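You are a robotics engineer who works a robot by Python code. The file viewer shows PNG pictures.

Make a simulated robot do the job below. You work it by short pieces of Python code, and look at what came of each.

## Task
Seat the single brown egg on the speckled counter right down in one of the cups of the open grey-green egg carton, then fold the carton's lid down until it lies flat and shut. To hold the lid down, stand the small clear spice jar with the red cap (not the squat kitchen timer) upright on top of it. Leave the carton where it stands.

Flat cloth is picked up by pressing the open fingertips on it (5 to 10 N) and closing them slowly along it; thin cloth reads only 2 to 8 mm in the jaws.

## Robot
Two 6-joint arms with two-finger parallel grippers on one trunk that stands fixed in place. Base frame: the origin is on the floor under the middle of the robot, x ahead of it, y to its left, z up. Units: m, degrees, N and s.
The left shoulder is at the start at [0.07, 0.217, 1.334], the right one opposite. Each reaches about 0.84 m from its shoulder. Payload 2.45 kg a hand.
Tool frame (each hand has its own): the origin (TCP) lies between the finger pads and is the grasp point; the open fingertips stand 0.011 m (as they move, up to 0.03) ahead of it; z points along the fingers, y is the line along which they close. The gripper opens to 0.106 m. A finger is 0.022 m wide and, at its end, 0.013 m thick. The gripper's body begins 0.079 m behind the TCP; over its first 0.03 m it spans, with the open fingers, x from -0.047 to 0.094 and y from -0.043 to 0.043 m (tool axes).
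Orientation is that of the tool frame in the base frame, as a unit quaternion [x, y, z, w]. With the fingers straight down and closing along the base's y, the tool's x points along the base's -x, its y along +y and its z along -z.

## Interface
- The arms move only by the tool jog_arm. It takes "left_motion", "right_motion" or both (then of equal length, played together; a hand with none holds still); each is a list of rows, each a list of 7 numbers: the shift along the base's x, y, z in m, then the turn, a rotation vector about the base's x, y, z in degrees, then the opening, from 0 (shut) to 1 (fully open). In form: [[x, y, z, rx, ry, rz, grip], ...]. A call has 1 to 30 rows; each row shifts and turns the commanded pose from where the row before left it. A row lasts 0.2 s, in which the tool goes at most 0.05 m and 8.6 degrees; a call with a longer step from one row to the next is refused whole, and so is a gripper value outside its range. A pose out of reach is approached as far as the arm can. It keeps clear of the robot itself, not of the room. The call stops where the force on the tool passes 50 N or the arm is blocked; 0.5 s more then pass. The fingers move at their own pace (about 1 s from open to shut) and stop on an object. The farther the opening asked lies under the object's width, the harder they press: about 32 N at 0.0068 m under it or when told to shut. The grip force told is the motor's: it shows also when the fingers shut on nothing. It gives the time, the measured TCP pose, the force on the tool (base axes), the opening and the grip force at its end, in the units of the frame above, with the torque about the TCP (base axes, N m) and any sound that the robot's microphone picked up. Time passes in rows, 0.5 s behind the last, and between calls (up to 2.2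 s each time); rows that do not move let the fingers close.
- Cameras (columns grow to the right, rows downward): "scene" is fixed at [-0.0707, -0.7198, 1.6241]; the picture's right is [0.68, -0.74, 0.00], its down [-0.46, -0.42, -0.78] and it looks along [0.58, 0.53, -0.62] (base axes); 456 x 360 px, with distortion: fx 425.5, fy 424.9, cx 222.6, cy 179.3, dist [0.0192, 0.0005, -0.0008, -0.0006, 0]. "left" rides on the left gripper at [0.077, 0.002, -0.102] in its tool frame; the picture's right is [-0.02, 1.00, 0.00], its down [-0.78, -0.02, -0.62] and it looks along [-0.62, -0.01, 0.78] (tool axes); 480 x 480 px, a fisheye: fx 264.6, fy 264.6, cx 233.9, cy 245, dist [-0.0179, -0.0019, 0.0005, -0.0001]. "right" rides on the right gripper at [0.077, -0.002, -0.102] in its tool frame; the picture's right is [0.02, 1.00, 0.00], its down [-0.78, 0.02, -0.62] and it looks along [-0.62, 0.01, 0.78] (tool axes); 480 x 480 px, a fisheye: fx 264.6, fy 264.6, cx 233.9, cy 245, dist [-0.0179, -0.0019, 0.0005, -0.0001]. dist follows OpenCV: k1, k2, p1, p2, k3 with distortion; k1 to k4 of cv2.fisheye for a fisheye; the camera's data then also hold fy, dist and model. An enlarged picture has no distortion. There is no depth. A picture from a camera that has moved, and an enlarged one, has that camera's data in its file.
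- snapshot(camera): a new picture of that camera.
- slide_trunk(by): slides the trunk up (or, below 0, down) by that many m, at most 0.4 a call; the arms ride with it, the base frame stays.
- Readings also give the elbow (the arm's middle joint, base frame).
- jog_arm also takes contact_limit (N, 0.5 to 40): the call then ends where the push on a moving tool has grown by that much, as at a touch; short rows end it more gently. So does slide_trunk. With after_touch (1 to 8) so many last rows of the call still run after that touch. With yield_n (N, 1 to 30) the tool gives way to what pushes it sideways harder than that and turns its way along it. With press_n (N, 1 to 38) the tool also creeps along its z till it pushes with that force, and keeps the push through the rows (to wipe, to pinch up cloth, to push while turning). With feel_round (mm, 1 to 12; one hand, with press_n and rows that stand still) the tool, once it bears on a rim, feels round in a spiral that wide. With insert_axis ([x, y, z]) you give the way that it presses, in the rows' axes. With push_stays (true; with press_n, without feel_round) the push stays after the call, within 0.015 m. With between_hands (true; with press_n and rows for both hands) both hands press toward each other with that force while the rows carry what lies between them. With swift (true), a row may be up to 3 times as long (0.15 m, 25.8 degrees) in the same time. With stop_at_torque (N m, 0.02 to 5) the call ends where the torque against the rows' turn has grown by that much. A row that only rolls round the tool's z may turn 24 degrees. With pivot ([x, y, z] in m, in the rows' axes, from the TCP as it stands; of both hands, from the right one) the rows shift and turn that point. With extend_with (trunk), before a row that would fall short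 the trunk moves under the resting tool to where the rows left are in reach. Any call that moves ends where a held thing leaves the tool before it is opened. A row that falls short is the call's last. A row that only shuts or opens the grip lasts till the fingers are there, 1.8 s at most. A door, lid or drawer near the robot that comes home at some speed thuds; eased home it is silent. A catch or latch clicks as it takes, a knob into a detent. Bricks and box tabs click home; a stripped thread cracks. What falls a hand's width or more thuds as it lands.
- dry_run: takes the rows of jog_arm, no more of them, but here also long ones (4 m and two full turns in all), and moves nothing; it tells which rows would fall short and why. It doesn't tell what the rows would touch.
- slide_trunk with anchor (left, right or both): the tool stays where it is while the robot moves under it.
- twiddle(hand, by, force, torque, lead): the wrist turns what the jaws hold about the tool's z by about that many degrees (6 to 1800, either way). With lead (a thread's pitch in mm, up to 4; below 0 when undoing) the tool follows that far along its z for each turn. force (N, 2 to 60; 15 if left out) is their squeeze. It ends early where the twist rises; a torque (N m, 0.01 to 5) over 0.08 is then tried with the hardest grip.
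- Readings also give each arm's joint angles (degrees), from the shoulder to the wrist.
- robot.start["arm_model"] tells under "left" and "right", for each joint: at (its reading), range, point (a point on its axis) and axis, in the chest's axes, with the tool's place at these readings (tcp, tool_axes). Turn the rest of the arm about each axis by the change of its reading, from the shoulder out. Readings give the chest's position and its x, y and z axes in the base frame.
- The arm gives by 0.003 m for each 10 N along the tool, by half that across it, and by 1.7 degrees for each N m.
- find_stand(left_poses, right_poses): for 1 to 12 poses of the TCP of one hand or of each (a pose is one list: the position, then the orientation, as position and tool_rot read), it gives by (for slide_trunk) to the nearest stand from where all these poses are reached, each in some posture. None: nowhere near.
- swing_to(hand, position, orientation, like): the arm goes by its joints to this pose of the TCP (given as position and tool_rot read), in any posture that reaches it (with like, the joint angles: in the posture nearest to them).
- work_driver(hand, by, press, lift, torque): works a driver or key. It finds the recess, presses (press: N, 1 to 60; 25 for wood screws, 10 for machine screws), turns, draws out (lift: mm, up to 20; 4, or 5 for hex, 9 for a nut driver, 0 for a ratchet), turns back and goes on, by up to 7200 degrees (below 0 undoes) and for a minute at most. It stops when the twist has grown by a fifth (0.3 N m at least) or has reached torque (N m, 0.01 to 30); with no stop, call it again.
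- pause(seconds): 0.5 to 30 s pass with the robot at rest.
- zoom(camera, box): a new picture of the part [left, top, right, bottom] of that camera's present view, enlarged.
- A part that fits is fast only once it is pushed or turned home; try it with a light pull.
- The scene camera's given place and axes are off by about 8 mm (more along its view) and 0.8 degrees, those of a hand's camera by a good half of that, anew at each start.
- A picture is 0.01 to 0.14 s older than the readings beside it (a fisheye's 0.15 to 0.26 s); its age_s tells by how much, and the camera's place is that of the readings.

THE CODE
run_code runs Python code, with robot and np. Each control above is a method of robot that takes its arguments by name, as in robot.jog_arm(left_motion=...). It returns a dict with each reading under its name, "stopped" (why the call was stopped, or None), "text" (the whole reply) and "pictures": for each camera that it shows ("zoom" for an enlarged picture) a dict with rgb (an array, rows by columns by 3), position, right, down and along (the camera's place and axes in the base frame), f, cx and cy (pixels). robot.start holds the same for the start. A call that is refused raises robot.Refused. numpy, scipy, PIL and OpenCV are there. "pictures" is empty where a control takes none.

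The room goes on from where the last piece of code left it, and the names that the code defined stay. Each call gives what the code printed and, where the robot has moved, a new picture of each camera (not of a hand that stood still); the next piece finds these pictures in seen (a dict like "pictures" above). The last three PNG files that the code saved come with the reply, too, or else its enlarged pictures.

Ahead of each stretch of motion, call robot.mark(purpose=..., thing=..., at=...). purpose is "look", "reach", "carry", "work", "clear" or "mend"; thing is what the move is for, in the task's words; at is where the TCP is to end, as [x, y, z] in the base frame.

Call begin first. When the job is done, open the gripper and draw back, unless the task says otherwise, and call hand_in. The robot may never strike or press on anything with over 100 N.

Request:
begin()

```text
The code runs in /workdir/runs/start0.
t: 0.0
left_position: [0.4012, 0.3367, 1.2387]
left_tool_rot: [0.001, 1.0, 0.0, 0.0]
left_wrist_force: [-0.8, -0.9, 0.2]
left_wrist_torque: [-0.01, 0.0, -0.01]
left_gripper_width: 0.106
left_gripper_force: 0.1
left_joint angles: [-0.3, 135.8, 0.0, 117.9, 132.2, -70.1, 20.2]
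left_elbow: [0.1014, 0.4228, 1.5456]
right_position: [0.3618, -0.3695, 1.2517]
right_tool_rot: [0.0, 1.0, 0.0, 0.0]
right_wrist_force: [-0.7, 0.0, 0.4]
right_wrist_torque: [-0.03, 0.01, -0.02]
right_gripper_width: 0.1059
right_gripper_force: 0.1
right_joint angles: [25.7, 89.2, 0.0, 121.8, 103.5, -112.1, 34.6]
right_elbow: [0.0998, -0.5158, 1.3442]
trunk travel left (down, up): [-0.806, 0.134]
chest position: [0.0029, 0.0003, 1.3346]
chest axes: [[1.0, 0.0, -0.002], [0.0, 1.0, 0.0003], [0.002, -0.0003, 1.0]]
at 0 s; pictures: scene, right, left
```

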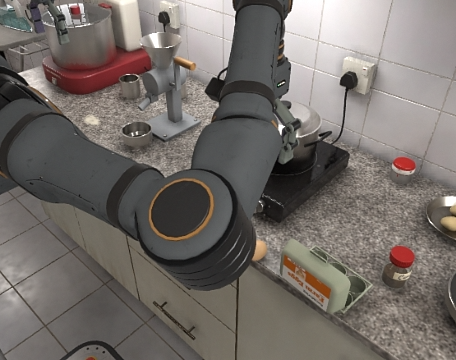

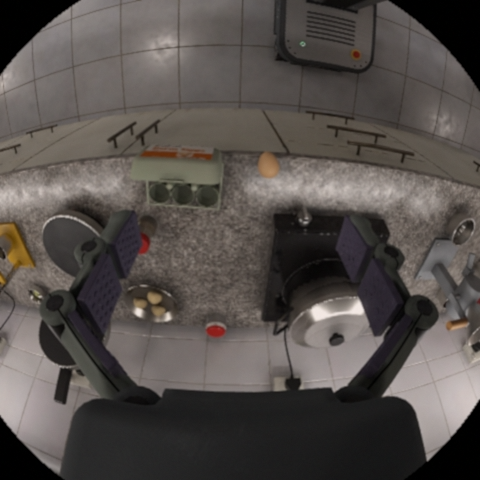

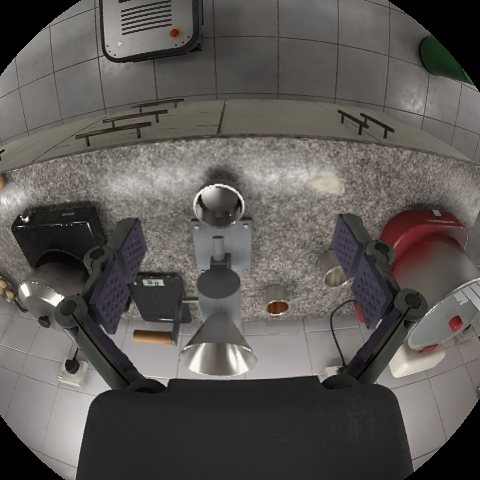

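```python
from PIL import Image
print(robot.start.keys())
for k,v in robot.start['pictures'].items():
    print(k,{a:b for a,b in v.items() if a!='rgb'})
print(robot.start['arm_model'])
def zoom(cam,box,name):
    r=robot.zoom(camera=cam,box=box); p=r['pictures']['zoom']
    Image.fromarray(p['rgb']).save(name+'.png')
    print(name,p['rgb'].shape,{a:b for a,b in p.items() if a!='rgb'})
    return p
zs=zoom('scene',[240,195,440,345],'a')
zr=zoom('right',[120,120,290,270],'b')
zr2=zoom('right',[125,135,235,220],'c')
```

```text
dict_keys(['stopped', 'text', 't', 'left_position', 'left_tool_rot', 'left_wrist_force', 'left_wrist_torque', 'left_gripper_width', 'left_gripper_force', 'left_joint angles', 'left_elbow', 'right_position', 'right_tool_rot', 'right_wrist_force', 'right_wrist_torque', 'right_gripper_width', 'right_gripper_force', 'right_joint angles', 'right_elbow', 'trunk travel left (down, up)', 'chest position', 'chest axes', 'pictures', 'arm_model'])
scene {'position': array([-0.0707, -0.7198,  1.6241]), 'right': array([ 0.678 , -0.7351,  0.    ]), 'down': array([-0.456 , -0.4206, -0.7843]), 'along': array([ 0.5765,  0.5318, -0.6203]), 'f': 425.5, 'cx': 222.6, 'cy': 179.3, 'fy': 424.9, 'dist': array([ 0.0192,  0.0005, -0.0008, -0.0006,  0.    ]), 'model': 'radial', 'age_s': 0.117}
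right {'position': array([ 0.2828, -0.3719,  1.3548]), 'right': array([-2.270e-02,  9.998e-01,  1.000e-04]), 'down': array([0.785 , 0.0178, 0.6193]), 'along': array([ 0.6192,  0.0141, -0.7851]), 'f': 264.6, 'cx': 233.9, 'cy': 245.0, 'fy': 264.6, 'dist': array([-0.0179, -0.0019,  0.0005, -0.0001]), 'model': 'fisheye', 'age_s': 0.233}
left {'position': array([0.3248, 0.3377, 1.3402]), 'right': array([ 2.270e-02,  9.998e-01, -3.000e-04]), 'down': array([ 0.7838, -0.0177,  0.6208]), 'along': array([ 0.6205, -0.0142, -0.784 ]), 'f': 264.6, 'cx': 233.9, 'cy': 245.0, 'fy': 264.6, 'dist': array([-0.0179, -0.0019,  0.0005, -0.0001]), 'model': 'fisheye', 'age_s': 0.198}
{'left': {'at': [-0.25, 135.84, 0.0, 117.87, 132.22, -70.09, 20.22], 'range': [[-66.0, 170.0], [-23.0, 147.0], [0.0, 0.0], [2.0, 144.0], [-164.0, 164.0], [-115.0, 55.0], [-172.0, 172.0]], 'point': [[0.0674, 0.1481, 0.0005], [0.0674, 0.2171, 0.0005], [0.0675, 0.2793, 0.0645], [0.0975, 0.4245, 0.2139], [0.2025, 0.4091, 0.1978], [0.3961, 0.3377, 0.1238], [0.3963, 0.3376, 0.0688]], 'axis': [[0.0, -1.0, 0.0003], [1.0, 0.0, -0.0024], [0.0, 0.0, 0.0], [-0.0017, 0.7171, -0.6969], [-0.8832, 0.3258, 0.3374], [-0.3462, -0.9381, -0.0004], [-0.0033, 0.0008, 1.0]], 'slides': [False, False, False, False, False, False, False], 'tcp': [0.3968, 0.3375, -0.0932], 'tool_axes': [[-1.0, 0.0007, -0.0033], [0.0007, 1.0, -0.0008], [0.0033, -0.0008, -1.0]]}, 'right': {'at': [25.71, 89.16, 0.0, 121.81, 103.53, -112.07, 34.64], 'range': [[-66.0, 170.0], [-23.0, 147.0], [0.0, 0.0], [2.0, 144.0], [-164.0, 164.0], [-115.0, 55.0], [-172.0, 172.0]], 'point': [[0.0674, -0.1473, 0.0006], [0.0674, -0.2163, 0.0006], [0.068, -0.3056, -0.0005], [0.0959, -0.5138, 0.0097], [0.1887, -0.4846, 0.055], [0.3556, -0.369, 0.1377], [0.3558, -0.3691, 0.0827]], 'axis':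 [[0.0, -1.0, 0.0003], [-0.9001, -0.0001, -0.4356], [0.0, 0.0, 0.0], [-0.4356, -0.0145, 0.9], [0.7616, 0.5272, 0.377], [0.5685, -0.8227, 0.002], [0.0022, -0.0009, -1.0]], 'slides': [False, False, False, False, False, False, False], 'tcp': [0.3561, -0.3692, -0.0793], 'tool_axes': [[-1.0, -0.0001, -0.0022], [-0.0001, 1.0, -0.0009], [0.0022, -0.0009, -1.0]]}}
a (360, 456, 3) {'position': array([-0.0707, -0.7198,  1.6241]), 'right': array([ 0.678 , -0.7351,  0.    ]), 'down': array([-0.456 , -0.4206, -0.7843]), 'along': array([ 0.5765,  0.5318, -0.6203]), 'f': 974.5, 'cx': -39.9, 'cy': -27.9, 'age_s': 0.117}
b (480, 480, 3) {'position': array([ 0.2828, -0.3719,  1.3548]), 'right': array([-2.270e-02,  9.998e-01,  1.000e-04]), 'down': array([0.785 , 0.0178, 0.6193]), 'along': array([ 0.6192,  0.0141, -0.7851]), 'f': 648.2, 'cx': 327.8, 'cy': 386.8, 'age_s': 0.233}
c (480, 480, 3) {'position': array([ 0.2828, -0.3719,  1.3548]), 'right': array([-2.270e-02,  9.998e-01,  1.000e-04]), 'down': array([0.785 , 0.0178, 0.6193]), 'along': array([ 0.6192,  0.0141, -0.7851]), 'f': 1011.6, 'cx': 475.2, 'cy': 527.7, 'age_s': 0.233}
at 0 s; pictures: a.png, b.png, c.png
```

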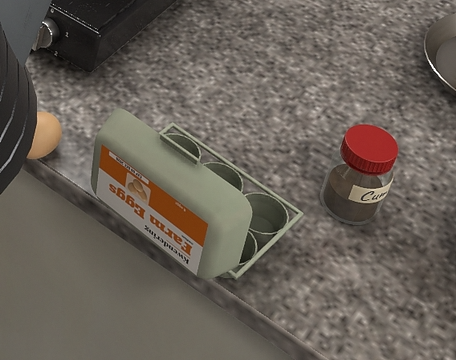

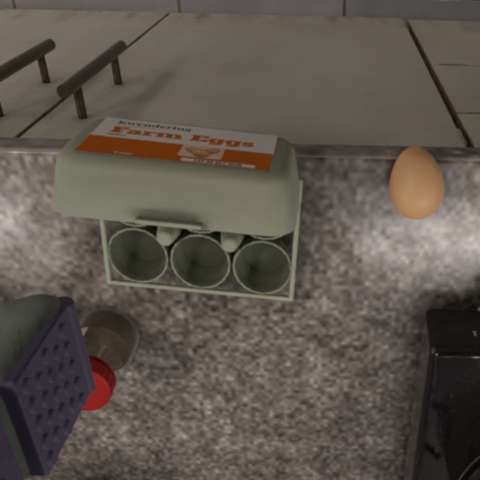

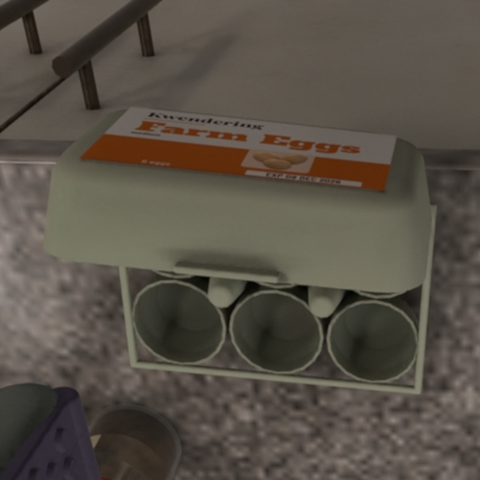

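```python
import cv2
from scipy.spatial.transform import Rotation as R
def ray(p,u,v):
    f=p['f'];fy=p.get('fy',f)
    K=np.array([[f,0,p['cx']],[0,fy,p['cy']],[0,0,1.]])
    pt=np.array([[[u,v]]],float)
    if p.get('model')=='fisheye': x,y=cv2.fisheye.undistortPoints(pt,K,np.array(p['dist'],float))[0,0]
    elif p.get('model')=='radial': x,y=cv2.undistortPoints(pt,K,np.array(p['dist'],float))[0,0]
    else: x,y=(u-p['cx'])/f,(v-p['cy'])/fy
    d=np.array(p['right'])*x+np.array(p['down'])*y+np.array(p['along'])
    return np.array(p['position']),d/np.linalg.norm(d)
def tri(*rs):
    A=np.zeros((3,3));b=np.zeros(3)
    for o,d in rs:
        M=np.eye(3)-np.outer(d,d);A+=M;b+=M@o
    X=np.linalg.solve(A,b)
    return X.round(4),[round(float(np.linalg.norm(np.cross(X-o,d))),4) for o,d in rs]
def onz(p,u,v,z):
    o,d=ray(p,u,v);return (o+d*(z-o[2])/d[2]).round(4)
def proj(p,X):
    X=np.atleast_2d(X)-np.array(p['position'])
    c=np.stack([X@np.array(p['right']),X@np.array(p['down']),X@np.array(p['along'])],1)
    f=p['f'];fy=p.get('fy',f)
    K=np.array([[f,0,p['cx']],[0,fy,p['cy']],[0,0,1.]])
    if p.get('model')=='fisheye': return cv2.fisheye.projectPoints(c[None],np.zeros(3),np.zeros(3),K,np.array(p['dist'],float))[0][0]
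    d=np.array(p['dist'],float) if p.get('model')=='radial' else np.zeros(5)
    return cv2.projectPoints(c,np.zeros(3),np.zeros(3),K,d)[0][:,0]
def zoom(cam,box,name,s=2):
    r=robot.zoom(camera=cam,box=box); p=r['pictures']['zoom']
    im=Image.fromarray(p['rgb']); im.resize((im.width*s,im.height*s),Image.BICUBIC).save(name+'.png')
    return p
zs1=zoom('scene',[275,230,385,317],'a')
zs2=zoom('scene',[360,235,436,295],'b')
zr3=zoom('right',[125,135,235,245],'c')
```

```text
at 0 s; pictures: a.png, b.png, c.png
```

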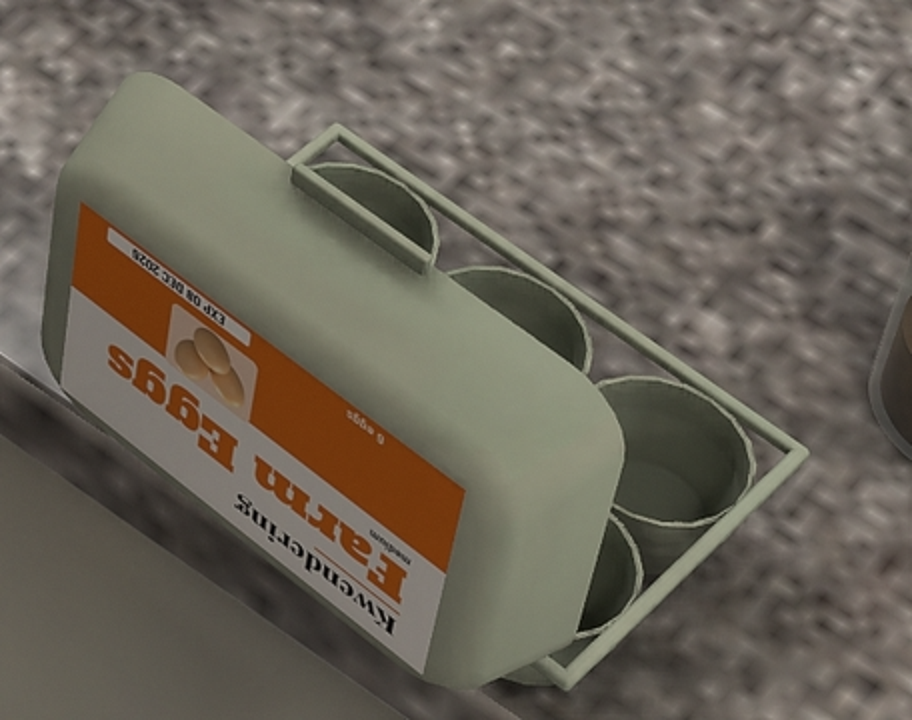

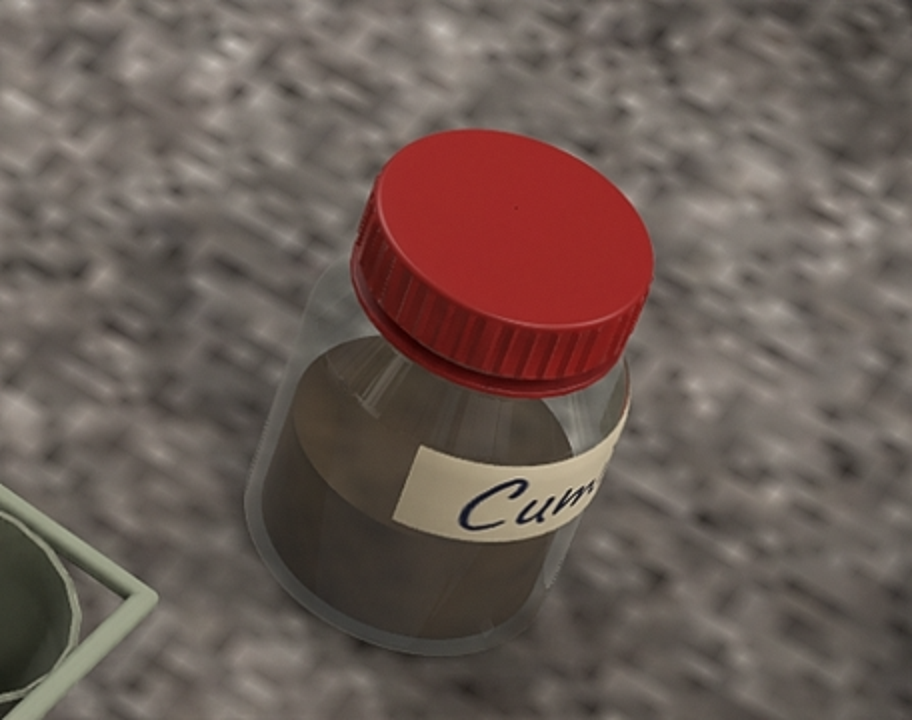

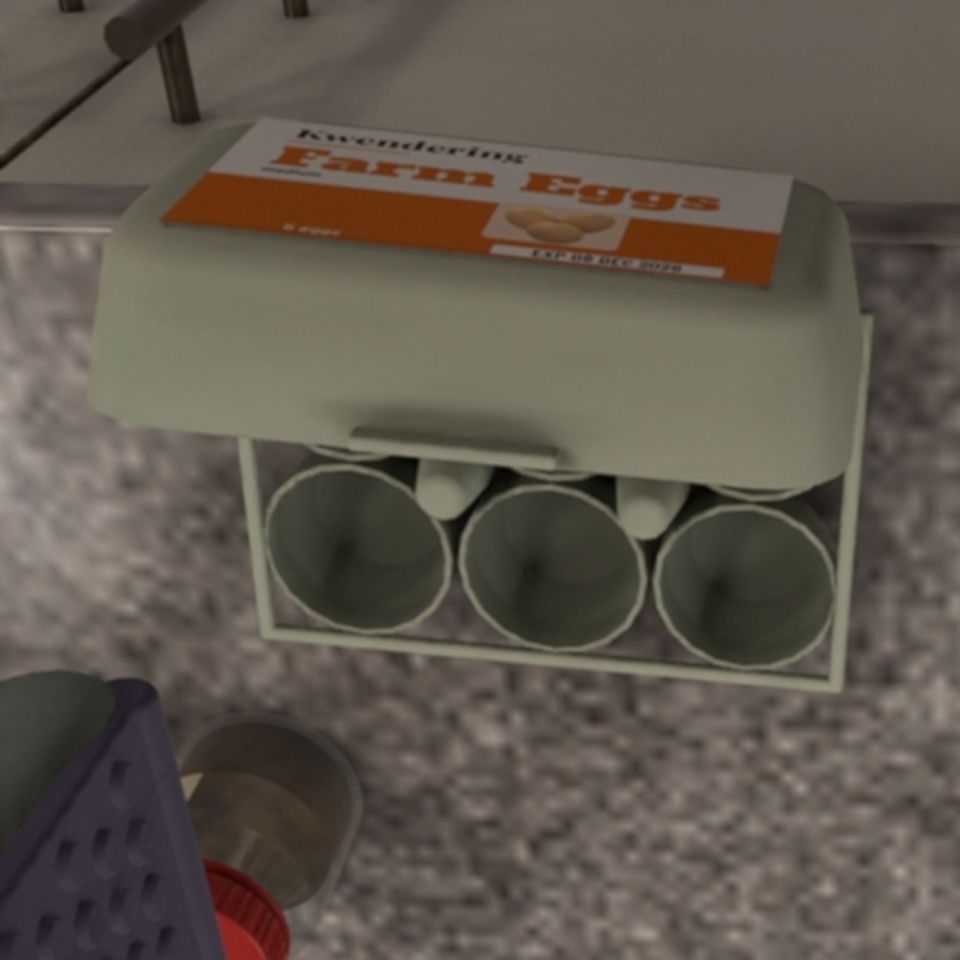

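```python
def r2(p,u,v): return ray(p,(u-.5)/2,(v-.5)/2)
def z2(p,u,v,z): return onz(p,(u-.5)/2,(v-.5)/2,z)
pts={'far-y':((800,452),(268,634)),'far+y':((337,130),(836,686)),'lab top+y':((81,203),(770,285)),'lab top-y':((465,490),(163,220)),'lab bot-y':((424,673),(263,118)),'lab bot+y':((62,390),(793,176)),'tab+y':((296,167),(556,458)),'tab-y':((430,262),(351,440))}
for k,(a,b) in pts.items(): print(k,tri(r2(zs1,*a),r2(zr3,*b)))
zs3=zoom('scene',[225,220,301,280],'a')
zr4=zoom('right',[228,125,308,205],'b')
zl=zoom('left',[0,150,80,230],'c')
```

```text
far-y (array([ 0.5701, -0.5582,  0.8652]), [0.0099, 0.0099])
far+y (array([ 0.5857, -0.403 ,  0.8627]), [0.0114, 0.0114])
lab top+y (array([ 0.4336, -0.4107,  0.9657]), [0.0114, 0.0114])
lab top-y (array([ 0.4242, -0.5265,  0.9637]), [0.0107, 0.0107])
lab bot-y (array([ 0.4252, -0.5266,  0.8935]), [0.0111, 0.0111])
lab bot+y (array([ 0.4347, -0.4111,  0.8943]), [0.0117, 0.0117])
tab+y (array([ 0.4632, -0.4518,  0.9833]), [0.0112, 0.0112])
tab-y (array([ 0.4606, -0.4916,  0.9822]), [0.0108, 0.0108])
at 0 s; pictures: a.png, b.png, c.png
```

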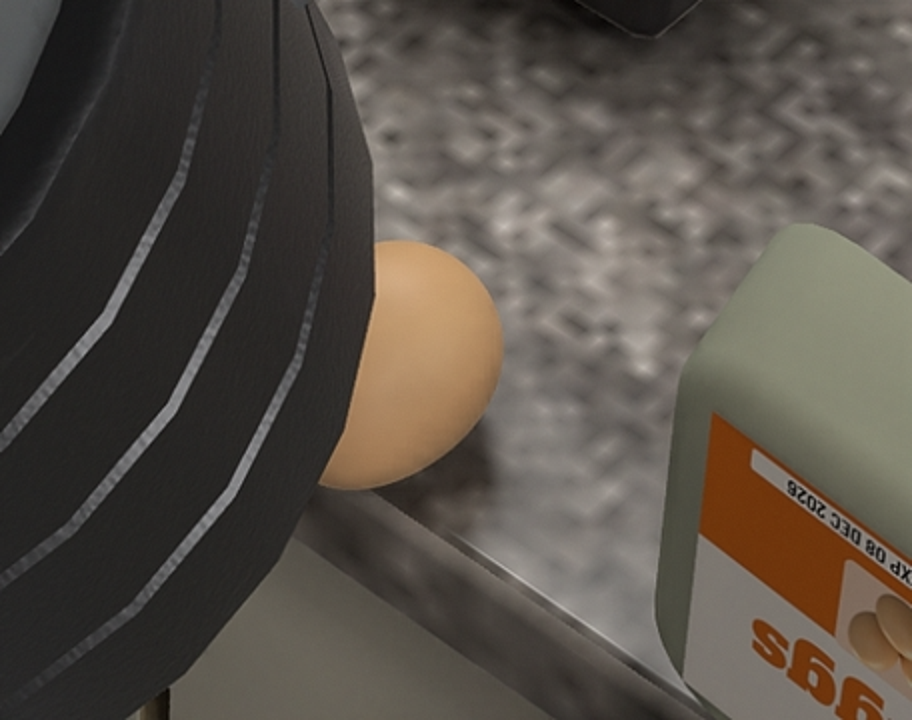

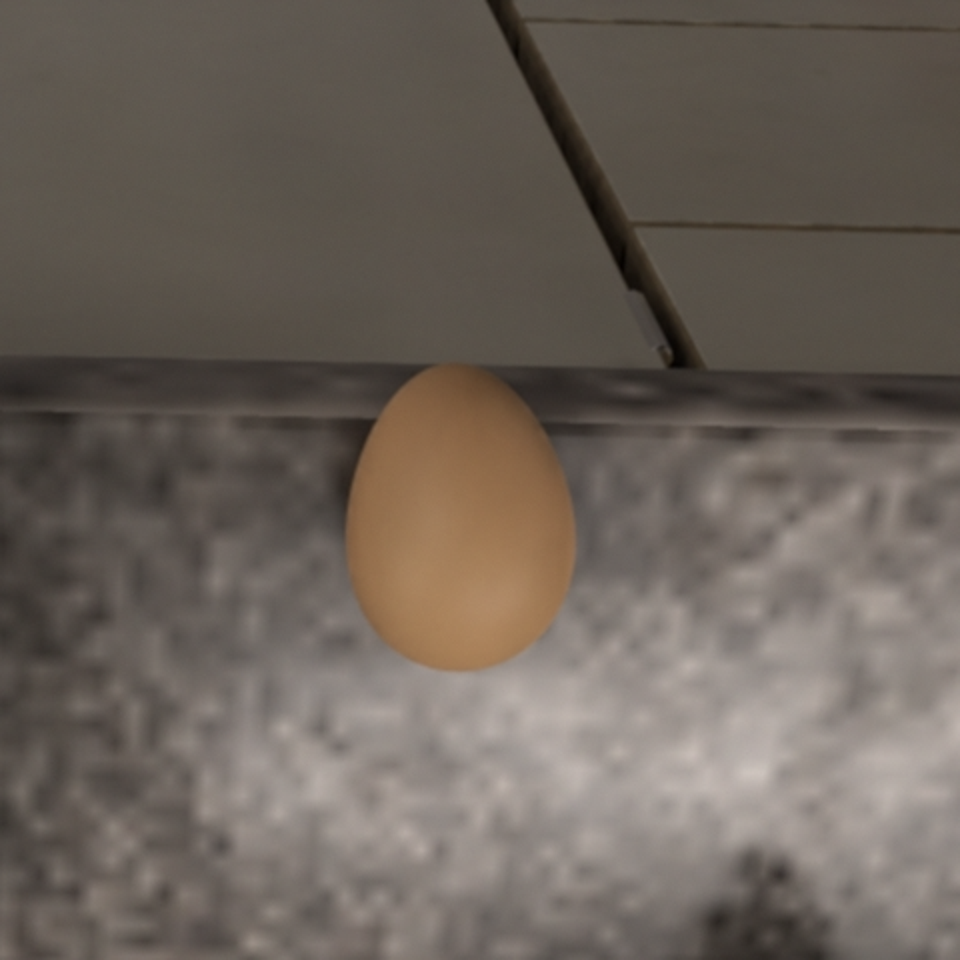

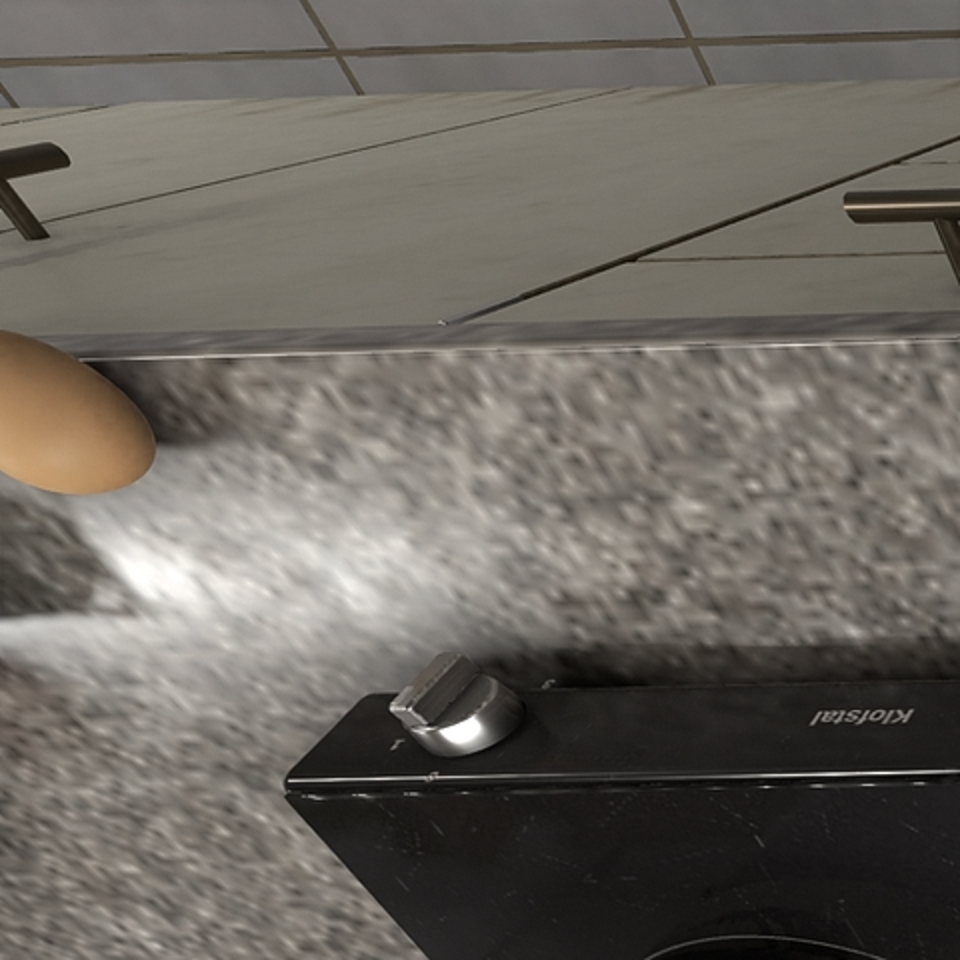

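```python
print('egg',tri(r2(zs3,385,365),r2(zr4,461,518)))
print('egg LR',tri(r2(zl,40,410),r2(zr4,461,518)))
for z in (0.84,0.85,0.86,0.87):
    print(z,[z2(zr4,*a,z) for a in [(456,364),(462,671),(346,535),(576,535)]])
print('jar cap',tri(r2(zs2,515,228),ray(zr,86,388)))
print('jar base',z2(zs2,405,520,0.83),z2(zr3,266,800,0.83))
print('near corners',z2(zs1,566,684,0.864),z2(zr3,868,318,0.864),z2(zs1,800,452,0.864),z2(zr3,836,686,0.864))
print('edge',z2(zr4,0,410,0.83),z2(zr4,950,430,0.83),z2(zl,200,355,0.83),z2(zl,950,340,0.83))
S0=robot.start
def rot(a,yaw=0):
    # a: forward tilt of the fingers from straight down; yaw about z
    return R.from_euler('z',yaw,degrees=True)*R.from_euler('y',-a,degrees=True)*R.from_quat([0,1,0,0])
def pose(p,r): return [float(x) for x in list(p)+list(r.as_quat())]
print(rot(70).as_matrix().round(2)); print(rot(-20,90).as_matrix().round(2))
tests={'pre':pose([0.37,-0.31,0.89],rot(70)),'grasp':pose([0.46,-0.31,0.858],rot(70)),
'place0':pose([0.56,-0.43,0.89],rot(-20)),'place60':pose([0.555,-0.425,0.89],rot(-20,60)),'place85':pose([0.555,-0.425,0.89],rot(-20,85)),
'jar30':pose([0.63,-0.56,0.91],rot(30,-30)),'jar45':pose([0.63,-0.56,0.91],rot(45,-30)),'jar45_0':pose([0.63,-0.56,0.91],rot(45,0))}
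for k,v in tests.items():
    print(k,robot.find_stand(right_poses=[v])['text'])
```

```text
egg (array([ 0.4761, -0.3082,  0.8688]), [0.0131, 0.0131])
egg LR (array([ 0.4706, -0.2985,  0.8605]), [0.0016, 0.0016])
0.84 [array([ 0.4475, -0.2995,  0.84  ]), array([ 0.5078, -0.2919,  0.84  ]), array([ 0.4805, -0.3174,  0.84  ]), array([ 0.4795, -0.2728,  0.84  ])]
0.85 [array([ 0.4443, -0.3009,  0.85  ]), array([ 0.5035, -0.2934,  0.85  ]), array([ 0.4767, -0.3184,  0.85  ]), array([ 0.4757, -0.2747,  0.85  ])]
0.86 [array([ 0.4411, -0.3023,  0.86  ]), array([ 0.4991, -0.295 ,  0.86  ]), array([ 0.4728, -0.3195,  0.86  ]), array([ 0.4719, -0.2766,  0.86  ])]
0.87 [array([ 0.4379, -0.3037,  0.87  ]), array([ 0.4947, -0.2965,  0.87  ]), array([ 0.469 , -0.3205,  0.87  ]), array([ 0.4681, -0.2786,  0.87  ])]
jar cap (array([ 0.6503, -0.58  ,  0.9125]), [0.0101, 0.0101])
jar base [ 0.6634 -0.5819  0.83  ] [ 0.6381 -0.5769  0.83  ]
near corners [ 0.4782 -0.5515  0.864 ] [ 0.4683 -0.3882  0.864 ] [ 0.5832 -0.5605  0.864 ] [ 0.5732 -0.3974  0.864 ]
edge [ 0.4613 -0.3847  0.83  ] [ 0.461  -0.2015  0.83  ] [ 0.4638 -0.266   0.83  ] [0.4647 0.0044 0.83  ]
[[-0.34  0.    0.94]
 [ 0.    1.    0.  ]
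 [-0.94  0.   -0.34]]
[[-0.   -1.   -0.  ]
 [-0.94  0.   -0.34]
 [ 0.34  0.   -0.94]]
pre by: 0.0
grasp by: 0.0
place0 by: None
place60 by: -0.1
place85 by: -0.1
jar30 by: -0.2
jar45 by: -0.2
jar45_0 by: -0.2
at 0 s; pictures: scene
```

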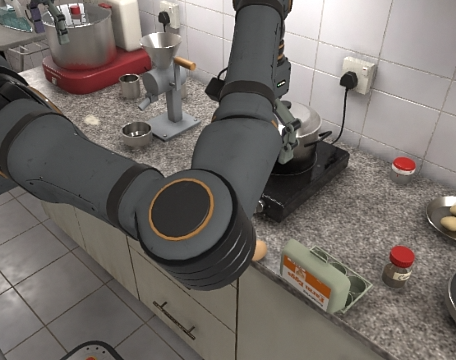

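```python
from scipy.optimize import least_squares
from scipy.spatial.transform import Slerp
AM=S0['arm_model']
def fk(q,hand='right',dz=0):
    m=AM[hand];Rm=np.eye(3);t=np.zeros(3);P=[]
    for i in range(7):
        ax=np.array(m['axis'][i]);p=np.array(m['point'][i])
        P.append(Rm@p+t)
        if np.linalg.norm(ax)<.5: continue
        Ri=R.from_rotvec(ax/np.linalg.norm(ax)*np.radians(q[i]-m['at'][i])).as_matrix()
        t=t+Rm@(p-Ri@p);Rm=Rm@Ri
    c=np.array(S0['chest position'])+[0,0,dz]
    return Rm@np.array(m['tcp'])+t+c,R.from_matrix(Rm@np.array(m['tool_axes']).T),np.array(P)+c
idx=[0,1,3,4,5,6]
def ik(p,r,q0,hand='right',dz=0):
    rg=np.array(AM[hand]['range'])[idx]
    def f(x):
        q=np.zeros(7);q[idx]=x;a,b,_=fk(q,hand,dz)
        return np.r_[(a-p)*1000,(b*r.inv()).as_rotvec()*200]
    s=least_squares(f,np.clip(np.array(q0)[idx],rg[:,0]+.1,rg[:,1]-.1),bounds=(rg[:,0],rg[:,1]),max_nfev=60)
    q=np.zeros(7);q[idx]=s.x
    return q,np.linalg.norm(s.fun)
def sim(wps,q0,hand='right',dz=0,n=5):
    p0,r0,_=fk(q0,hand,dz);q=q0
    for p,r in wps:
        p=np.array(p);sl=Slerp([0,1],R.concatenate([r0,r]));em=0
        for s in np.linspace(0,1,n+1)[1:]:
            q,e=ik(p0+(p-p0)*s,sl(s),q,hand,dz);em=max(em,e)
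        P=fk(q,hand,dz)[2]
        print(p,q.round(0),'err',round(e,1),round(em,1),'elb',P[3].round(2),'wr',P[5].round(2))
        p0,r0=p,r
    return q
np.set_printoptions(suppress=True,linewidth=200)
for dz in (-0.15,-0.22):
    print(dz)
    sim([([0.38,-0.30,0.90],rot(70)),([0.46,-0.30,0.858],rot(70)),([0.48,-0.30,1.0],rot(60)),([0.55,-0.36,1.0],rot(10,60)),([0.555,-0.425,0.96],rot(-20,80)),([0.555,-0.425,0.89],rot(-20,80))],S0['right_joint angles'],dz=dz)
    sim([([0.39,-0.47,0.97],rot(45)),([0.55,-0.48,0.93],rot(30,-10)),([0.63,-0.57,0.92],rot(35,-30)),([0.51,-0.47,0.99],rot(35,-30))],S0['right_joint angles'],dz=dz)
    sim([([0.42,-0.1,1.1],rot(45,-50)),([0.45,-0.40,1.0],rot(65,-60)),([0.53,-0.41,0.92],rot(60,-60))],S0['left_joint angles'],'left',dz=dz)
```

```text
-0.15
[ 0.38 -0.3   0.9 ] [-65.  90.   0. 142. -52. -68. 119.] err 19.3 74.8 elb [ 0.08 -0.51  1.16] wr [ 0.18 -0.28  0.96]
[ 0.46  -0.3    0.858] [-66. 129.   0. 129. -35. -74. 149.] err 8.9 11.9 elb [ 0.25 -0.45  1.23] wr [ 0.26 -0.31  0.94]
[ 0.48 -0.3   1.  ] [-19.  90.   0. 143.  14. -58.  81.] err 21.3 21.3 elb [ 0.1  -0.51  1.18] wr [ 0.3  -0.27  1.11]
[ 0.55 -0.36  1.  ] [-36. 147.   0.  88. 161. -51. -69.] err 8.9 24.7 elb [ 0.24 -0.38  1.37] wr [ 0.52 -0.4   1.21]
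[ 0.555 -0.425  0.96 ] [-40. 147.   0.  90. 128. -47. -68.] err 45.6 45.6 elb [ 0.25 -0.38  1.36] wr [ 0.52 -0.39  1.17]
[ 0.555 -0.425  0.89 ] [-49. 147.   0.  89. 127. -39. -66.] err 49.6 49.6 elb [ 0.28 -0.38  1.33] wr [ 0.51 -0.4   1.11]
[ 0.39 -0.47  0.97] [ -6.  90.   0. 122.  60. -76.  43.] err 130.2 130.2 elb [ 0.1  -0.51  1.18] wr [ 0.39 -0.37  1.15]
[ 0.55 -0.48  0.93] [ 11.  61.   0.  98.  53. -76.  17.] err 0.0 101.7 elb [ 0.13 -0.48  1.05] wr [ 0.44 -0.46  1.12]
[ 0.63 -0.57  0.92] [ 35.  41.   0.  69.  26. -74.  15.] err 0.0 0.0 elb [ 0.22 -0.41  1.02] wr [ 0.52 -0.51  1.1 ]
[ 0.51 -0.47  0.99] [ -3.  90.   0. 115.  59. -69.  61.] err 2.1 2.1 elb [ 0.1  -0.51  1.18] wr [ 0.4  -0.41  1.17]
[ 0.42 -0.1   1.1 ] [ -2. 114.   0. 144. 164. -15. -57.] err 206.9 206.9 elb [0.1  0.49 1.3 ] wr [0.31 0.27 1.2 ]
[ 0.45 -0.4   1.  ] [ 67. -23.   0.   2.  81. -71. -98.] err 251.9 368.2 elb [0.33 0.1  1.11] wr [ 0.6  -0.03  0.97]
[ 0.53 -0.41  0.92] [  62.  -23.    0.    2.   79.  -59. -101.] err 215.8 243.0 elb [0.33 0.1  1.08] wr [ 0.58 -0.03  0.93]
-0.22
[ 0.38 -0.3   0.9 ] [-61.  90.   0. 144. -55. -72. 118.] err 57.4 97.6 elb [ 0.08 -0.51  1.09] wr [ 0.19 -0.27  0.9 ]
[ 0.46  -0.3    0.858] [-45.  90.   0. 138. -32. -54. 111.] err 7.0 46.3 elb [ 0.09 -0.51  1.09] wr [ 0.26 -0.29  0.93]
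[ 0.48 -0.3   1.  ] [  0.  90.   0. 144.  37. -65.  69.] err 27.1 30.6 elb [ 0.1  -0.51  1.12] wr [ 0.31 -0.27  1.12]
[ 0.55 -0.36  1.  ] [-28. 147.   0.  86. 161. -59. -68.] err 14.0 25.2 elb [ 0.21 -0.38  1.32] wr [ 0.52 -0.41  1.21]
[ 0.555 -0.425  0.96 ] [-31. 147.   0.  90. 130. -55. -72.] err 47.2 47.2 elb [ 0.22 -0.38  1.31] wr [ 0.51 -0.39  1.17]
[ 0.555 -0.425  0.89 ] [-40. 147.   0.  90. 128. -47. -68.] err 45.6 46.5 elb [ 0.25 -0.38  1.29] wr [ 0.52 -0.39  1.1 ]
[ 0.39 -0.47  0.97] [ 12.  90.   0. 116.  77. -88.  29.] err 127.2 127.2 elb [ 0.1  -0.51  1.12] wr [ 0.4  -0.4   1.19]
[ 0.55 -0.48  0.93] [ 19.  64.   0.  99.  57. -85.  18.] err 0.0 100.1 elb [ 0.14 -0.48  1.  ] wr [ 0.44 -0.46  1.12]
[ 0.63 -0.57  0.92] [ 42.  43.   0.  71.  26. -83.  14.] err 0.0 0.0 elb [ 0.24 -0.42  0.97] wr [ 0.52 -0.51  1.1 ]
[ 0.51 -0.47  0.99] [ 11.  86.   0. 114.  63. -81.  54.] err 0.0 0.0 elb [ 0.1  -0.51  1.1 ] wr [ 0.4  -0.41  1.17]
[ 0.42 -0.1   1.1 ] [ 11. 115.   0. 144. 164. -20. -46.] err 207.8 207.8 elb [0.08 0.49 1.24] wr [0.3  0.27 1.18]
[ 0.45 -0.4   1.  ] [ 78. -23.   0.   2.  77. -75. -84.] err 262.8 421.8 elb [0.34 0.1  1.09] wr [ 0.63 -0.03  1.01]
[ 0.53 -0.41  0.92] [ 71. -23.   0.   2.  76. -64. -90.] err 225.5 254.2 elb [0.34 0.1  1.05] wr [ 0.61 -0.03  0.94]
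at 0 s; pictures: none, as the robot has not moved
```

```python
rng=np.random.default_rng(0)
def allik(p,r,hand='right',dz=0,n=24):
    rg=np.array(AM[hand]['range']);out=[]
    for i in range(n):
        q,e=ik(np.array(p),r,rng.uniform(rg[:,0],rg[:,1]+1e-9),hand,dz)
        if e<1 and not any(np.abs(q-o).max()<3 for o in out): out.append(q)
    return [o.round(0).astype(int).tolist() for o in out]
for dz in (0,-0.1,-0.2):
    print('dz',dz)
    for k,p,r in [('pre',[0.39,-0.30,0.89],rot(70)),('grasp',[0.46,-0.30,0.858],rot(70)),('lift',[0.48,-0.30,0.98],rot(55)),('above',[0.555,-0.425,0.95],rot(-20,80)),('place',[0.555,-0.425,0.89],rot(-20,80))]:
        print(k,allik(p,r,dz=dz))
```

```text
dz 0
pre [[-44, 24, 0, 112, 89, 9, -67], [-44, 24, 0, 112, -91, -9, 113]]
grasp [[-28, 17, 0, 98, -79, -2, 96], [-28, 17, 0, 98, 101, 2, -84]]
lift [[-26, 38, 0, 125, 8, -43, 32]]
above [[33, 18, 0, 68, -5, -103, -91]]
place [[32, 16, 0, 59, -6, -93, -89]]
dz -0.1
pre [[-55, 54, 0, 132, -57, -34, 101], [-55, 54, 0, 132, 123, 34, -79]]
grasp [[-35, 30, 0, 119, -25, -18, 53], [-35, 30, 0, 119, 155, 18, -127]]
lift []
above []
place [[35, 19, 0, 73, -5, -108, -92]]
dz -0.2
pre []
grasp [[-44, 78, 0, 136, -33, -46, 101], [-44, 78, 0, 136, 147, 46, -79]]
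lift []
above []
place []
at 0 s; pictures: none, as the robot has not moved
```

```python
for dz in (0,-0.05,-0.08,-0.11):
  for a in (60,70):
    print('dz',dz,'a',a)
    q=np.array([-40,35,0,120,-30,-25,70.])
    for p in ([0.40,-0.30,0.90],[0.43,-0.30,0.88],[0.455,-0.30,0.865],[0.47,-0.30,0.92]):
        q,e=ik(np.array(p),rot(a),q,dz=dz);print('  ',q.round(0),round(e,1),fk(q,dz=dz)[2][3].round(2))
for dz in (0,-0.05,-0.08):
  for a,yaw in ((-20,80),(-30,80),(-30,100),(-20,100)):
    q=np.array([32,16,0,59,-6,-93,-89.]);o=[]
    for p in ([0.555,-0.415,0.95],[0.555,-0.415,0.90]):
        q,e=ik(np.array(p),rot(a,yaw),q,dz=dz);o+=[q.round(0),round(e,1)]
    print(dz,a,yaw,*o)
```

```text
dz 0 a 60
   [-43.  30.   0. 119. -20. -19.  48.] 0.0 [-0.08 -0.37  1.13]
   [-35.  24.   0. 112.  -7. -18.  31.] 0.0 [-0.06 -0.34  1.1 ]
   [-29.  21.   0. 106.   1. -17.  20.] 0.0 [-0.04 -0.32  1.08]
   [-29.  27.   0. 115.   1. -26.  26.] 0.0 [-0.03 -0.35  1.09]
dz 0 a 70
   [-43.  25.   0. 113. -76. -10. 100.] 0.0 [-0.09 -0.34  1.12]
   [-35.  21.   0. 106. -72.  -6.  92.] 0.0 [-0.07 -0.32  1.09]
   [-30.  18.   0. 100. -67.  -3.  85.] 0.0 [-0.04 -0.31  1.07]
   [-31.  23.   0. 111. -21. -12.  43.] 0.0 [-0.04 -0.33  1.08]
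dz -0.05 a 60
   [-47.  45.   0. 129. -26. -29.  67.] 0.0 [-0.06 -0.43  1.12]
   [-38.  34.   0. 122. -11. -25.  43.] 0.0 [-0.06 -0.38  1.07]
   [-32.  28.   0. 116.  -2. -25.  29.] 0.0 [-0.04 -0.35  1.05]
   [-31.  37.   0. 124.  -1. -34.  37.] 0.0 [-0.03 -0.39  1.06]
dz -0.05 a 70
   [-48.  36.   0. 124. -57. -19.  88.] 0.0 [-0.09 -0.39  1.1 ]
   [-39.  28.   0. 117. -43. -13.  69.] 0.0 [-0.07 -0.36  1.06]
   [-33.  24.   0. 111. -30. -11.  53.] 0.0 [-0.05 -0.34  1.04]
   [-33.  32.   0. 120. -20. -20.  50.] 0.0 [-0.04 -0.37  1.06]
dz -0.08 a 60
   [-52.  63.   0. 134. -32. -39.  87.] 0.0 [-0.02 -0.48  1.15]
   [-40.  42.   0. 127. -14. -31.  54.] 0.0 [-0.05 -0.42  1.07]
   [-33.  33.   0. 122.  -4. -29.  37.] 0.0 [-0.04 -0.38  1.03]
   [-32.  45.   0. 129.  -2. -38.  47.] 0.0 [-0.01 -0.43  1.06]
dz -0.08 a 70
   [-51.  47.   0. 129. -54. -27.  93.] 0.0 [-0.07 -0.43  1.1 ]
   [-42.  35.   0. 123. -40. -19.  71.] 0.0 [-0.07 -0.39  1.05]
   [-35.  29.   0. 117. -27. -16.  54.] 0.0 [-0.06 -0.36  1.02]
   [-35.  39.   0. 126. -21. -26.  57.] 0.0 [-0.04 -0.4   1.05]
dz -0.11 a 60
   [-57.  90.   0. 139. -35. -56. 112.] 7.9 [ 0.09 -0.51  1.2 ]
   [-65. 124.   0. 133. -31. -67. 143.] 0.0 [ 0.23 -0.46  1.27]
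   [-66. 133.   0. 128. -28. -65. 151.] 8.4 [ 0.27 -0.43  1.28]
   [-53. 121.   0. 133. -23. -58. 136.] 0.0 [ 0.21 -0.47  1.29]
dz -0.11 a 70
   [-56.  68.   0. 135. -53. -43. 107.] 0.0 [-0.01 -0.49  1.14]
   [-44.  44.   0. 128. -40. -26.  79.] 0.0 [-0.06 -0.42  1.05]
   [-37.  35.   0. 123. -27. -21.  59.] 0.0 [-0.05 -0.39  1.01]
   [-36.  49.   0. 130. -23. -32.  68.] 0.0 [-0.02 -0.44  1.05]
0 -20 80 [  33.   17.    0.   69.   -6. -103.  -91.] 0.0 [ 32.  15.   0.  62.  -7. -95. -89.] 0.0
0 -30 80 [  33.   12.    0.   67.  -20. -102.  -91.] 0.0 [ 32.  11.   0.  59. -21. -94. -87.] 0.0
0 -30 100 [  24.   14.    0.   80.  -16.  -96. -108.] 0.0 [  23.   13.    0.   72.  -17.  -89. -105.] 0.0
0 -20 100 [  27.   18.    0.   77.   -3.  -99. -108.] 0.0 [  26.   17.    0.   71.   -4.  -92. -107.] 0.0
-0.05 -20 80 [  35.   18.    0.   74.   -6. -110.  -92.] 0.0 [  33.   17.    0.   69.   -6. -103.  -91.] 0.0
-0.05 -30 80 [  35.   13.    0.   73.  -21. -109.  -94.] 0.0 [  33.   12.    0.   67.  -20. -102.  -91.] 0.0
-0.05 -30 100 [  27.   15.    0.   85.  -16. -104. -111.] 0.0 [  24.   14.    0.   80.  -16.  -96. -108.] 0.0
-0.05 -20 100 [  30.   20.    0.   82.   -2. -107. -110.] 0.0 [  27.   18.    0.   77.   -3.  -99. -108.] 0.0
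-0.08 -20 80 [  37.   18.    0.   77.   -6. -115.  -94.] 0.0 [  34.   17.    0.   72.   -6. -108.  -92.] 0.0
-0.08 -30 80 [  36.   13.    0.   76.  -21. -113.  -96.] 0.0 [  34.   12.    0.   71.  -21. -106.  -93.] 0.0
-0.08 -30 100 [  29.   16.    0.   87.  -16. -108. -113.] 0.0 [  26.   15.    0.   83.  -16. -101. -110.] 0.0
-0.08 -20 100 [  32.   21.    0.   85.   -1. -111. -111.] 0.0 [  28.   19.    0.   81.   -2. -104. -109.] 0.0
at 0 s; pictures: none, as the robot has not moved
```

```python
last=S0
def cur(res=None):
    res=res or last
    return np.array(res['right_position']),R.from_quat(res['right_tool_rot'])
CMD=[*cur(),1.0]
def rows_from(poses,grips,start=None):
    p0,r0=(start or CMD)[:2];rows=[]
    for (p,r),g in zip(poses,grips):
        rows.append([float(x) for x in np.r_[np.array(p)-p0,np.degrees((r*r0.inv()).as_rotvec()),g]]);p0,r0=np.array(p),r
    return rows
def ease(n):
    s=np.linspace(0,1,n+1)[1:];return 0.5*s+0.5*(3*s*s-2*s**3)
def line(p,r,n,start=None,ctrl=None):
    p0,r0=(start or CMD)[:2];sl=Slerp([0,1],R.concatenate([r0,r]));p=np.array(p)
    out=[]
    for s in ease(n):
        P=[p0]+[np.array(c) for c in (ctrl or [])]+[p]
        while len(P)>1: P=[a+(b-a)*s for a,b in zip(P,P[1:])]
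        out.append((P[0],sl(min(s,1))))
    return out
def check(poses,dz=None):
    q=np.array(last['right_joint angles'],float)
    if dz is None: dz=last['chest position'][2]-S0['chest position'][2]
    for p,r in poses:
        q,e=ik(p,r,q,dz=dz);print(np.round(p,3),q.round(0),round(e,1))
def brief(res):
    for k in res:
        if k.startswith('right_') or k in('stopped','t','chest position') or 'sound' in k: print(k,res[k])
def go(poses,grips,**kw):
    global last,CMD
    if np.isscalar(grips): grips=[grips]*len(poses)
    last=robot.jog_arm(right_motion=rows_from(poses,grips),**kw)
    CMD=[np.array(poses[-1][0]),poses[-1][1],grips[-1]]
    print('\n'.join(l for l in last['text'].split('\n') if not l.startswith('left_')))
    return last
P1=line([0.39,-0.30,0.90],rot(62),15,ctrl=[[0.41,-0.31,1.0]])
check(P1)
G1=list(np.linspace(1,0.66,15))
print(robot.dry_run(right_motion=rows_from(P1,G1))['text'])
```

```text
[ 0.366 -0.365  1.232] [  21.   90.    0.  123.  101. -107.   35.] 5.9
[ 0.37  -0.359  1.207] [  17.   90.    0.  126.   97. -102.   36.] 13.2
[ 0.375 -0.353  1.179] [ 12.  90.   0. 128.  92. -96.  39.] 20.5
[ 0.38  -0.346  1.148] [  5.  90.   0. 131.  85. -89.  42.] 26.7
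[ 0.384 -0.339  1.116] [ -2.  90.   0. 134.  76. -82.  46.] 31.2
[ 0.388 -0.332  1.084] [-11.  90.   0. 137.  64. -75.  52.] 33.3
[ 0.392 -0.325  1.053] [-21.  90.   0. 139.  50. -67.  60.] 32.2
[ 0.394 -0.32   1.024] [-31.  90.   0. 140.  32. -59.  70.] 27.5
[ 0.395 -0.315  0.997] [-41.  90.   0. 138.  13. -53.  81.] 18.9
[ 0.396 -0.31   0.973] [-50.  90.   0. 136.  -4. -47.  93.] 6.9
[ 0.396 -0.307  0.952] [-47.  65.   0. 133.  -8. -41.  70.] 0.0
[ 0.395 -0.304  0.934] [-46.  48.   0. 129. -11. -34.  57.] 0.0
[ 0.393 -0.302  0.919] [-46.  39.   0. 125. -17. -27.  54.] 0.0
[ 0.391 -0.301  0.908] [-45.  34.   0. 122. -23. -21.  55.] 0.0
[ 0.39 -0.3   0.9 ] [-45.  30.   0. 119. -31. -16.  59.] 0.0
right hand would fall short: row 1, 2, 3, 4, 5, 6, 7, 8, 9, 10, 11, 12, 13, 14, 15 (row 1: joint 5 at its end (1 is at the shoulder); short by 0.018 m and 2.0 degrees; another posture of the arm reaches the last pose; with extend_with the robot looks for a place from which the rows are in reach)
at 0 s; pictures: scene
```

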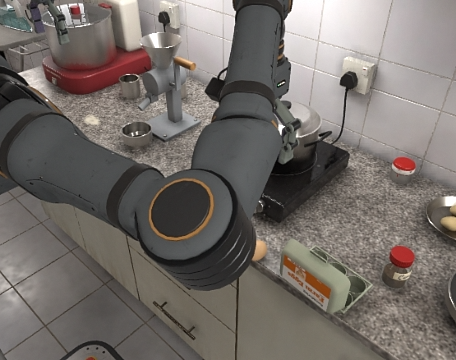

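```python
def jpath(p,r,qg,n,qctrl=None):
    dz=last['chest position'][2]-S0['chest position'][2]
    q0,_=ik(CMD[0],CMD[1],np.array(last['right_joint angles'],float),dz=dz)
    if abs(q0[1]-last['right_joint angles'][1])>3: q0=np.array(last['right_joint angles'],float)
    q1,e=ik(np.array(p),r,np.array(qg,float),dz=dz);print('goal',q1.round(0),e)
    off=CMD[0]-fk(q0,dz=dz)[0];out=[]
    for s in ease(n):
        Q=[q0]+[np.array(c,float) for c in (qctrl or [])]+[q1]
        while len(Q)>1: Q=[a+(b-a)*s for a,b in zip(Q,Q[1:])]
        a,b,_=fk(Q[0],dz=dz);out.append((a+off*(1-s),b))
    out[-1]=(np.array(p),r)
    return out
P1=jpath([0.39,-0.30,0.90],rot(62),[-45,30,0,119,-31,-16,59],18)
for p,r in P1: print(p.round(3),r.as_matrix()[:,2].round(2),r.as_matrix()[:,1].round(2))
G1=list(np.linspace(1,0.66,18))
rw=np.array(rows_from(P1,G1));print(np.linalg.norm(rw[:,:3],axis=1).max(),np.linalg.norm(rw[:,3:6],axis=1).max())
print(robot.dry_run(right_motion=rows_from(P1,G1))['text'])
```

```text
goal [-45.  30.   0. 119. -31. -16.  59.] 5.939346749393891e-13
[ 0.379 -0.369  1.236] [ 0.05  0.   -1.  ] [0.03 1.   0.  ]
[ 0.399 -0.369  1.216] [ 0.1   0.   -0.99] [0.06 1.   0.01]
[ 0.421 -0.369  1.193] [ 0.17  0.   -0.99] [0.1  0.99 0.02]
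[ 0.444 -0.37   1.167] [ 0.24 -0.   -0.97] [0.14 0.99 0.03]
[ 0.465 -0.37   1.14 ] [ 0.32 -0.01 -0.95] [0.17 0.98 0.04]
[ 0.483 -0.371  1.112] [ 0.4  -0.03 -0.92] [0.21 0.98 0.06]
[ 0.498 -0.372  1.084] [ 0.48 -0.04 -0.88] [0.23 0.97 0.08]
[ 0.507 -0.373  1.056] [ 0.55 -0.06 -0.83] [0.25 0.96 0.09]
[ 0.511 -0.373  1.031] [ 0.62 -0.08 -0.78] [0.25 0.96 0.1 ]
[ 0.51  -0.371  1.007] [ 0.68 -0.1  -0.72] [0.25 0.96 0.1 ]
[ 0.503 -0.367  0.986] [ 0.73 -0.11 -0.67] [0.24 0.97 0.1 ]
[ 0.491 -0.361  0.968] [ 0.78 -0.11 -0.62] [0.22 0.97 0.1 ]
[ 0.476 -0.353  0.951] [ 0.81 -0.11 -0.57] [0.19 0.98 0.08]
[ 0.459 -0.344  0.937] [ 0.84 -0.09 -0.53] [0.15 0.99 0.07]
[ 0.44  -0.332  0.925] [ 0.86 -0.07 -0.51] [0.11 0.99 0.05]
[ 0.422 -0.321  0.915] [ 0.87 -0.05 -0.49] [0.07 1.   0.03]
[ 0.405 -0.31   0.907] [ 0.88 -0.02 -0.48] [0.03 1.   0.01]
[ 0.39 -0.3   0.9 ] [ 0.88  0.   -0.47] [0. 1. 0.]
0.034639647767144705 5.424702333774195
right hand would fall short: row 13, 14, 15, 16, 17, 18 (row 13: joint 1 at its end (1 is at the shoulder); short by 0.004 m and 1.0 degrees; another posture of the arm reaches the last pose; with extend_with the robot looks for a place from which the rows are in reach)
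at 0 s; pictures: scene
```

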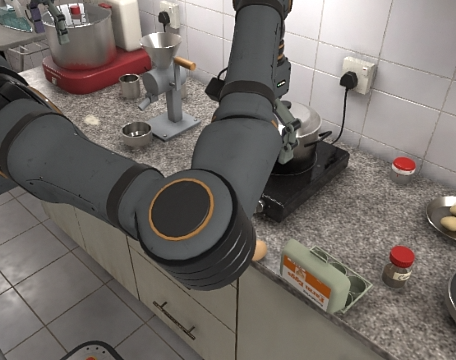

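```python
for qc in ([[0,40,0,132,70,-105,30],[-35,35,0,128,10,-50,45]],[[5,55,0,130,90,-100,25],[-35,35,0,130,20,-45,35]]):
    P1=jpath([0.39,-0.30,0.90],rot(62),[-45,30,0,119,-31,-16,59],17,qctrl=qc)
    for p,r in P1: print(p.round(3),r.as_matrix()[:,2].round(2),r.as_matrix()[:,1].round(2))
    G1=list(np.linspace(1,0.66,17))
    rw=np.array(rows_from(P1,G1));print(np.linalg.norm(rw[:,:3],axis=1).max(),np.linalg.norm(rw[:,3:6],axis=1).max())
    print(robot.dry_run(right_motion=rows_from(P1,G1))['text'])
```

```text
goal [-45.  30.   0. 119. -31. -16.  59.] 5.939346749393891e-13
[ 0.37  -0.357  1.226] [ 0.    0.03 -1.  ] [-0.04  1.    0.03]
[ 0.38  -0.34   1.194] [ 0.01  0.07 -1.  ] [-0.06  1.    0.07]
[ 0.39  -0.32   1.159] [ 0.03  0.12 -0.99] [-0.08  0.99  0.12]
[ 0.4   -0.299  1.123] [ 0.07  0.17 -0.98] [-0.07  0.98  0.17]
[ 0.41  -0.281  1.086] [ 0.13  0.21 -0.97] [-0.03  0.98  0.21]
[ 0.42  -0.267  1.051] [ 0.21  0.23 -0.95] [0.02 0.97 0.24]
[ 0.429 -0.261  1.018] [ 0.3   0.22 -0.93] [0.09 0.96 0.26]
[ 0.436 -0.264  0.988] [ 0.4   0.18 -0.9 ] [0.16 0.95 0.26]
[ 0.44  -0.274  0.963] [ 0.5   0.12 -0.86] [0.21 0.94 0.25]
[ 0.439 -0.287  0.944] [ 0.59  0.04 -0.8 ] [0.25 0.94 0.23]
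[ 0.435 -0.3    0.93 ] [ 0.67 -0.03 -0.74] [0.26 0.94 0.2 ]
[ 0.429 -0.31   0.922] [ 0.74 -0.07 -0.67] [0.24 0.96 0.16]
[ 0.421 -0.315  0.916] [ 0.79 -0.09 -0.61] [0.21 0.97 0.12]
[ 0.412 -0.314  0.912] [ 0.83 -0.08 -0.56] [0.16 0.98 0.08]
[ 0.404 -0.31   0.908] [ 0.86 -0.06 -0.51] [0.1  0.99 0.05]
[ 0.396 -0.305  0.904] [ 0.87 -0.03 -0.49] [0.05 1.   0.02]
[ 0.39 -0.3   0.9 ] [ 0.88  0.   -0.47] [0. 1. 0.]
0.0431713394795318 7.640396465567309
right hand would fall short: row 12, 13, 14, 15, 16, 17 (row 12: joint 1, 6 at its end (1 is at the shoulder); short by 0.015 m and 6.0 degrees; another posture of the arm reaches the last pose; with extend_with the robot looks for a place from which the rows are in reach)
goal [-45.  30.   0. 119. -31. -16.  59.] 5.939346749393891e-13
[ 0.368 -0.356  1.232] [-0.    0.04 -1.  ] [-0.04  1.    0.04]
[ 0.375 -0.339  1.207] [ 0.    0.09 -1.  ] [-0.09  0.99  0.09]
[ 0.384 -0.319  1.178] [ 0.02  0.15 -0.99] [-0.12  0.98  0.15]
[ 0.394 -0.298  1.145] [ 0.05  0.21 -0.98] [-0.13  0.97  0.2 ]
[ 0.406 -0.278  1.111] [ 0.1   0.26 -0.96] [-0.12  0.96  0.25]
[ 0.418 -0.261  1.077] [ 0.18  0.3  -0.94] [-0.09  0.95  0.29]
[ 0.43  -0.251  1.043] [ 0.28  0.32 -0.91] [-0.05  0.95  0.32]
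[ 0.44  -0.248  1.012] [ 0.39  0.3  -0.87] [0.01 0.95 0.32]
[ 0.446 -0.254  0.984] [ 0.5   0.24 -0.83] [0.06 0.95 0.32]
[ 0.448 -0.266  0.962] [ 0.6   0.17 -0.78] [0.11 0.95 0.29]
[ 0.444 -0.279  0.945] [ 0.68  0.09 -0.72] [0.14 0.96 0.25]
[ 0.437 -0.291  0.933] [ 0.75  0.03 -0.66] [0.15 0.97 0.21]
[ 0.427 -0.3    0.924] [ 0.8  -0.02 -0.6 ] [0.14 0.98 0.16]
[ 0.416 -0.303  0.917] [ 0.84 -0.03 -0.55] [0.11 0.99 0.11]
[ 0.406 -0.304  0.911] [ 0.86 -0.03 -0.51] [0.07 1.   0.06]
[ 0.397 -0.302  0.905] [ 0.88 -0.02 -0.48] [0.03 1.   0.03]
[ 0.39 -0.3   0.9 ] [ 0.88  0.   -0.47] [0. 1. 0.]
0.041153136050861266 7.879219937851796
right hand would fall short: row 12, 13, 14, 15, 16, 17 (row 12: joint 1 at its end (1 is at the shoulder); short by 0.01 m and 3.0 degrees; another posture of the arm reaches the last pose; with extend_with the robot looks for a place from which the rows are in reach)
at 0 s; pictures: scene
```

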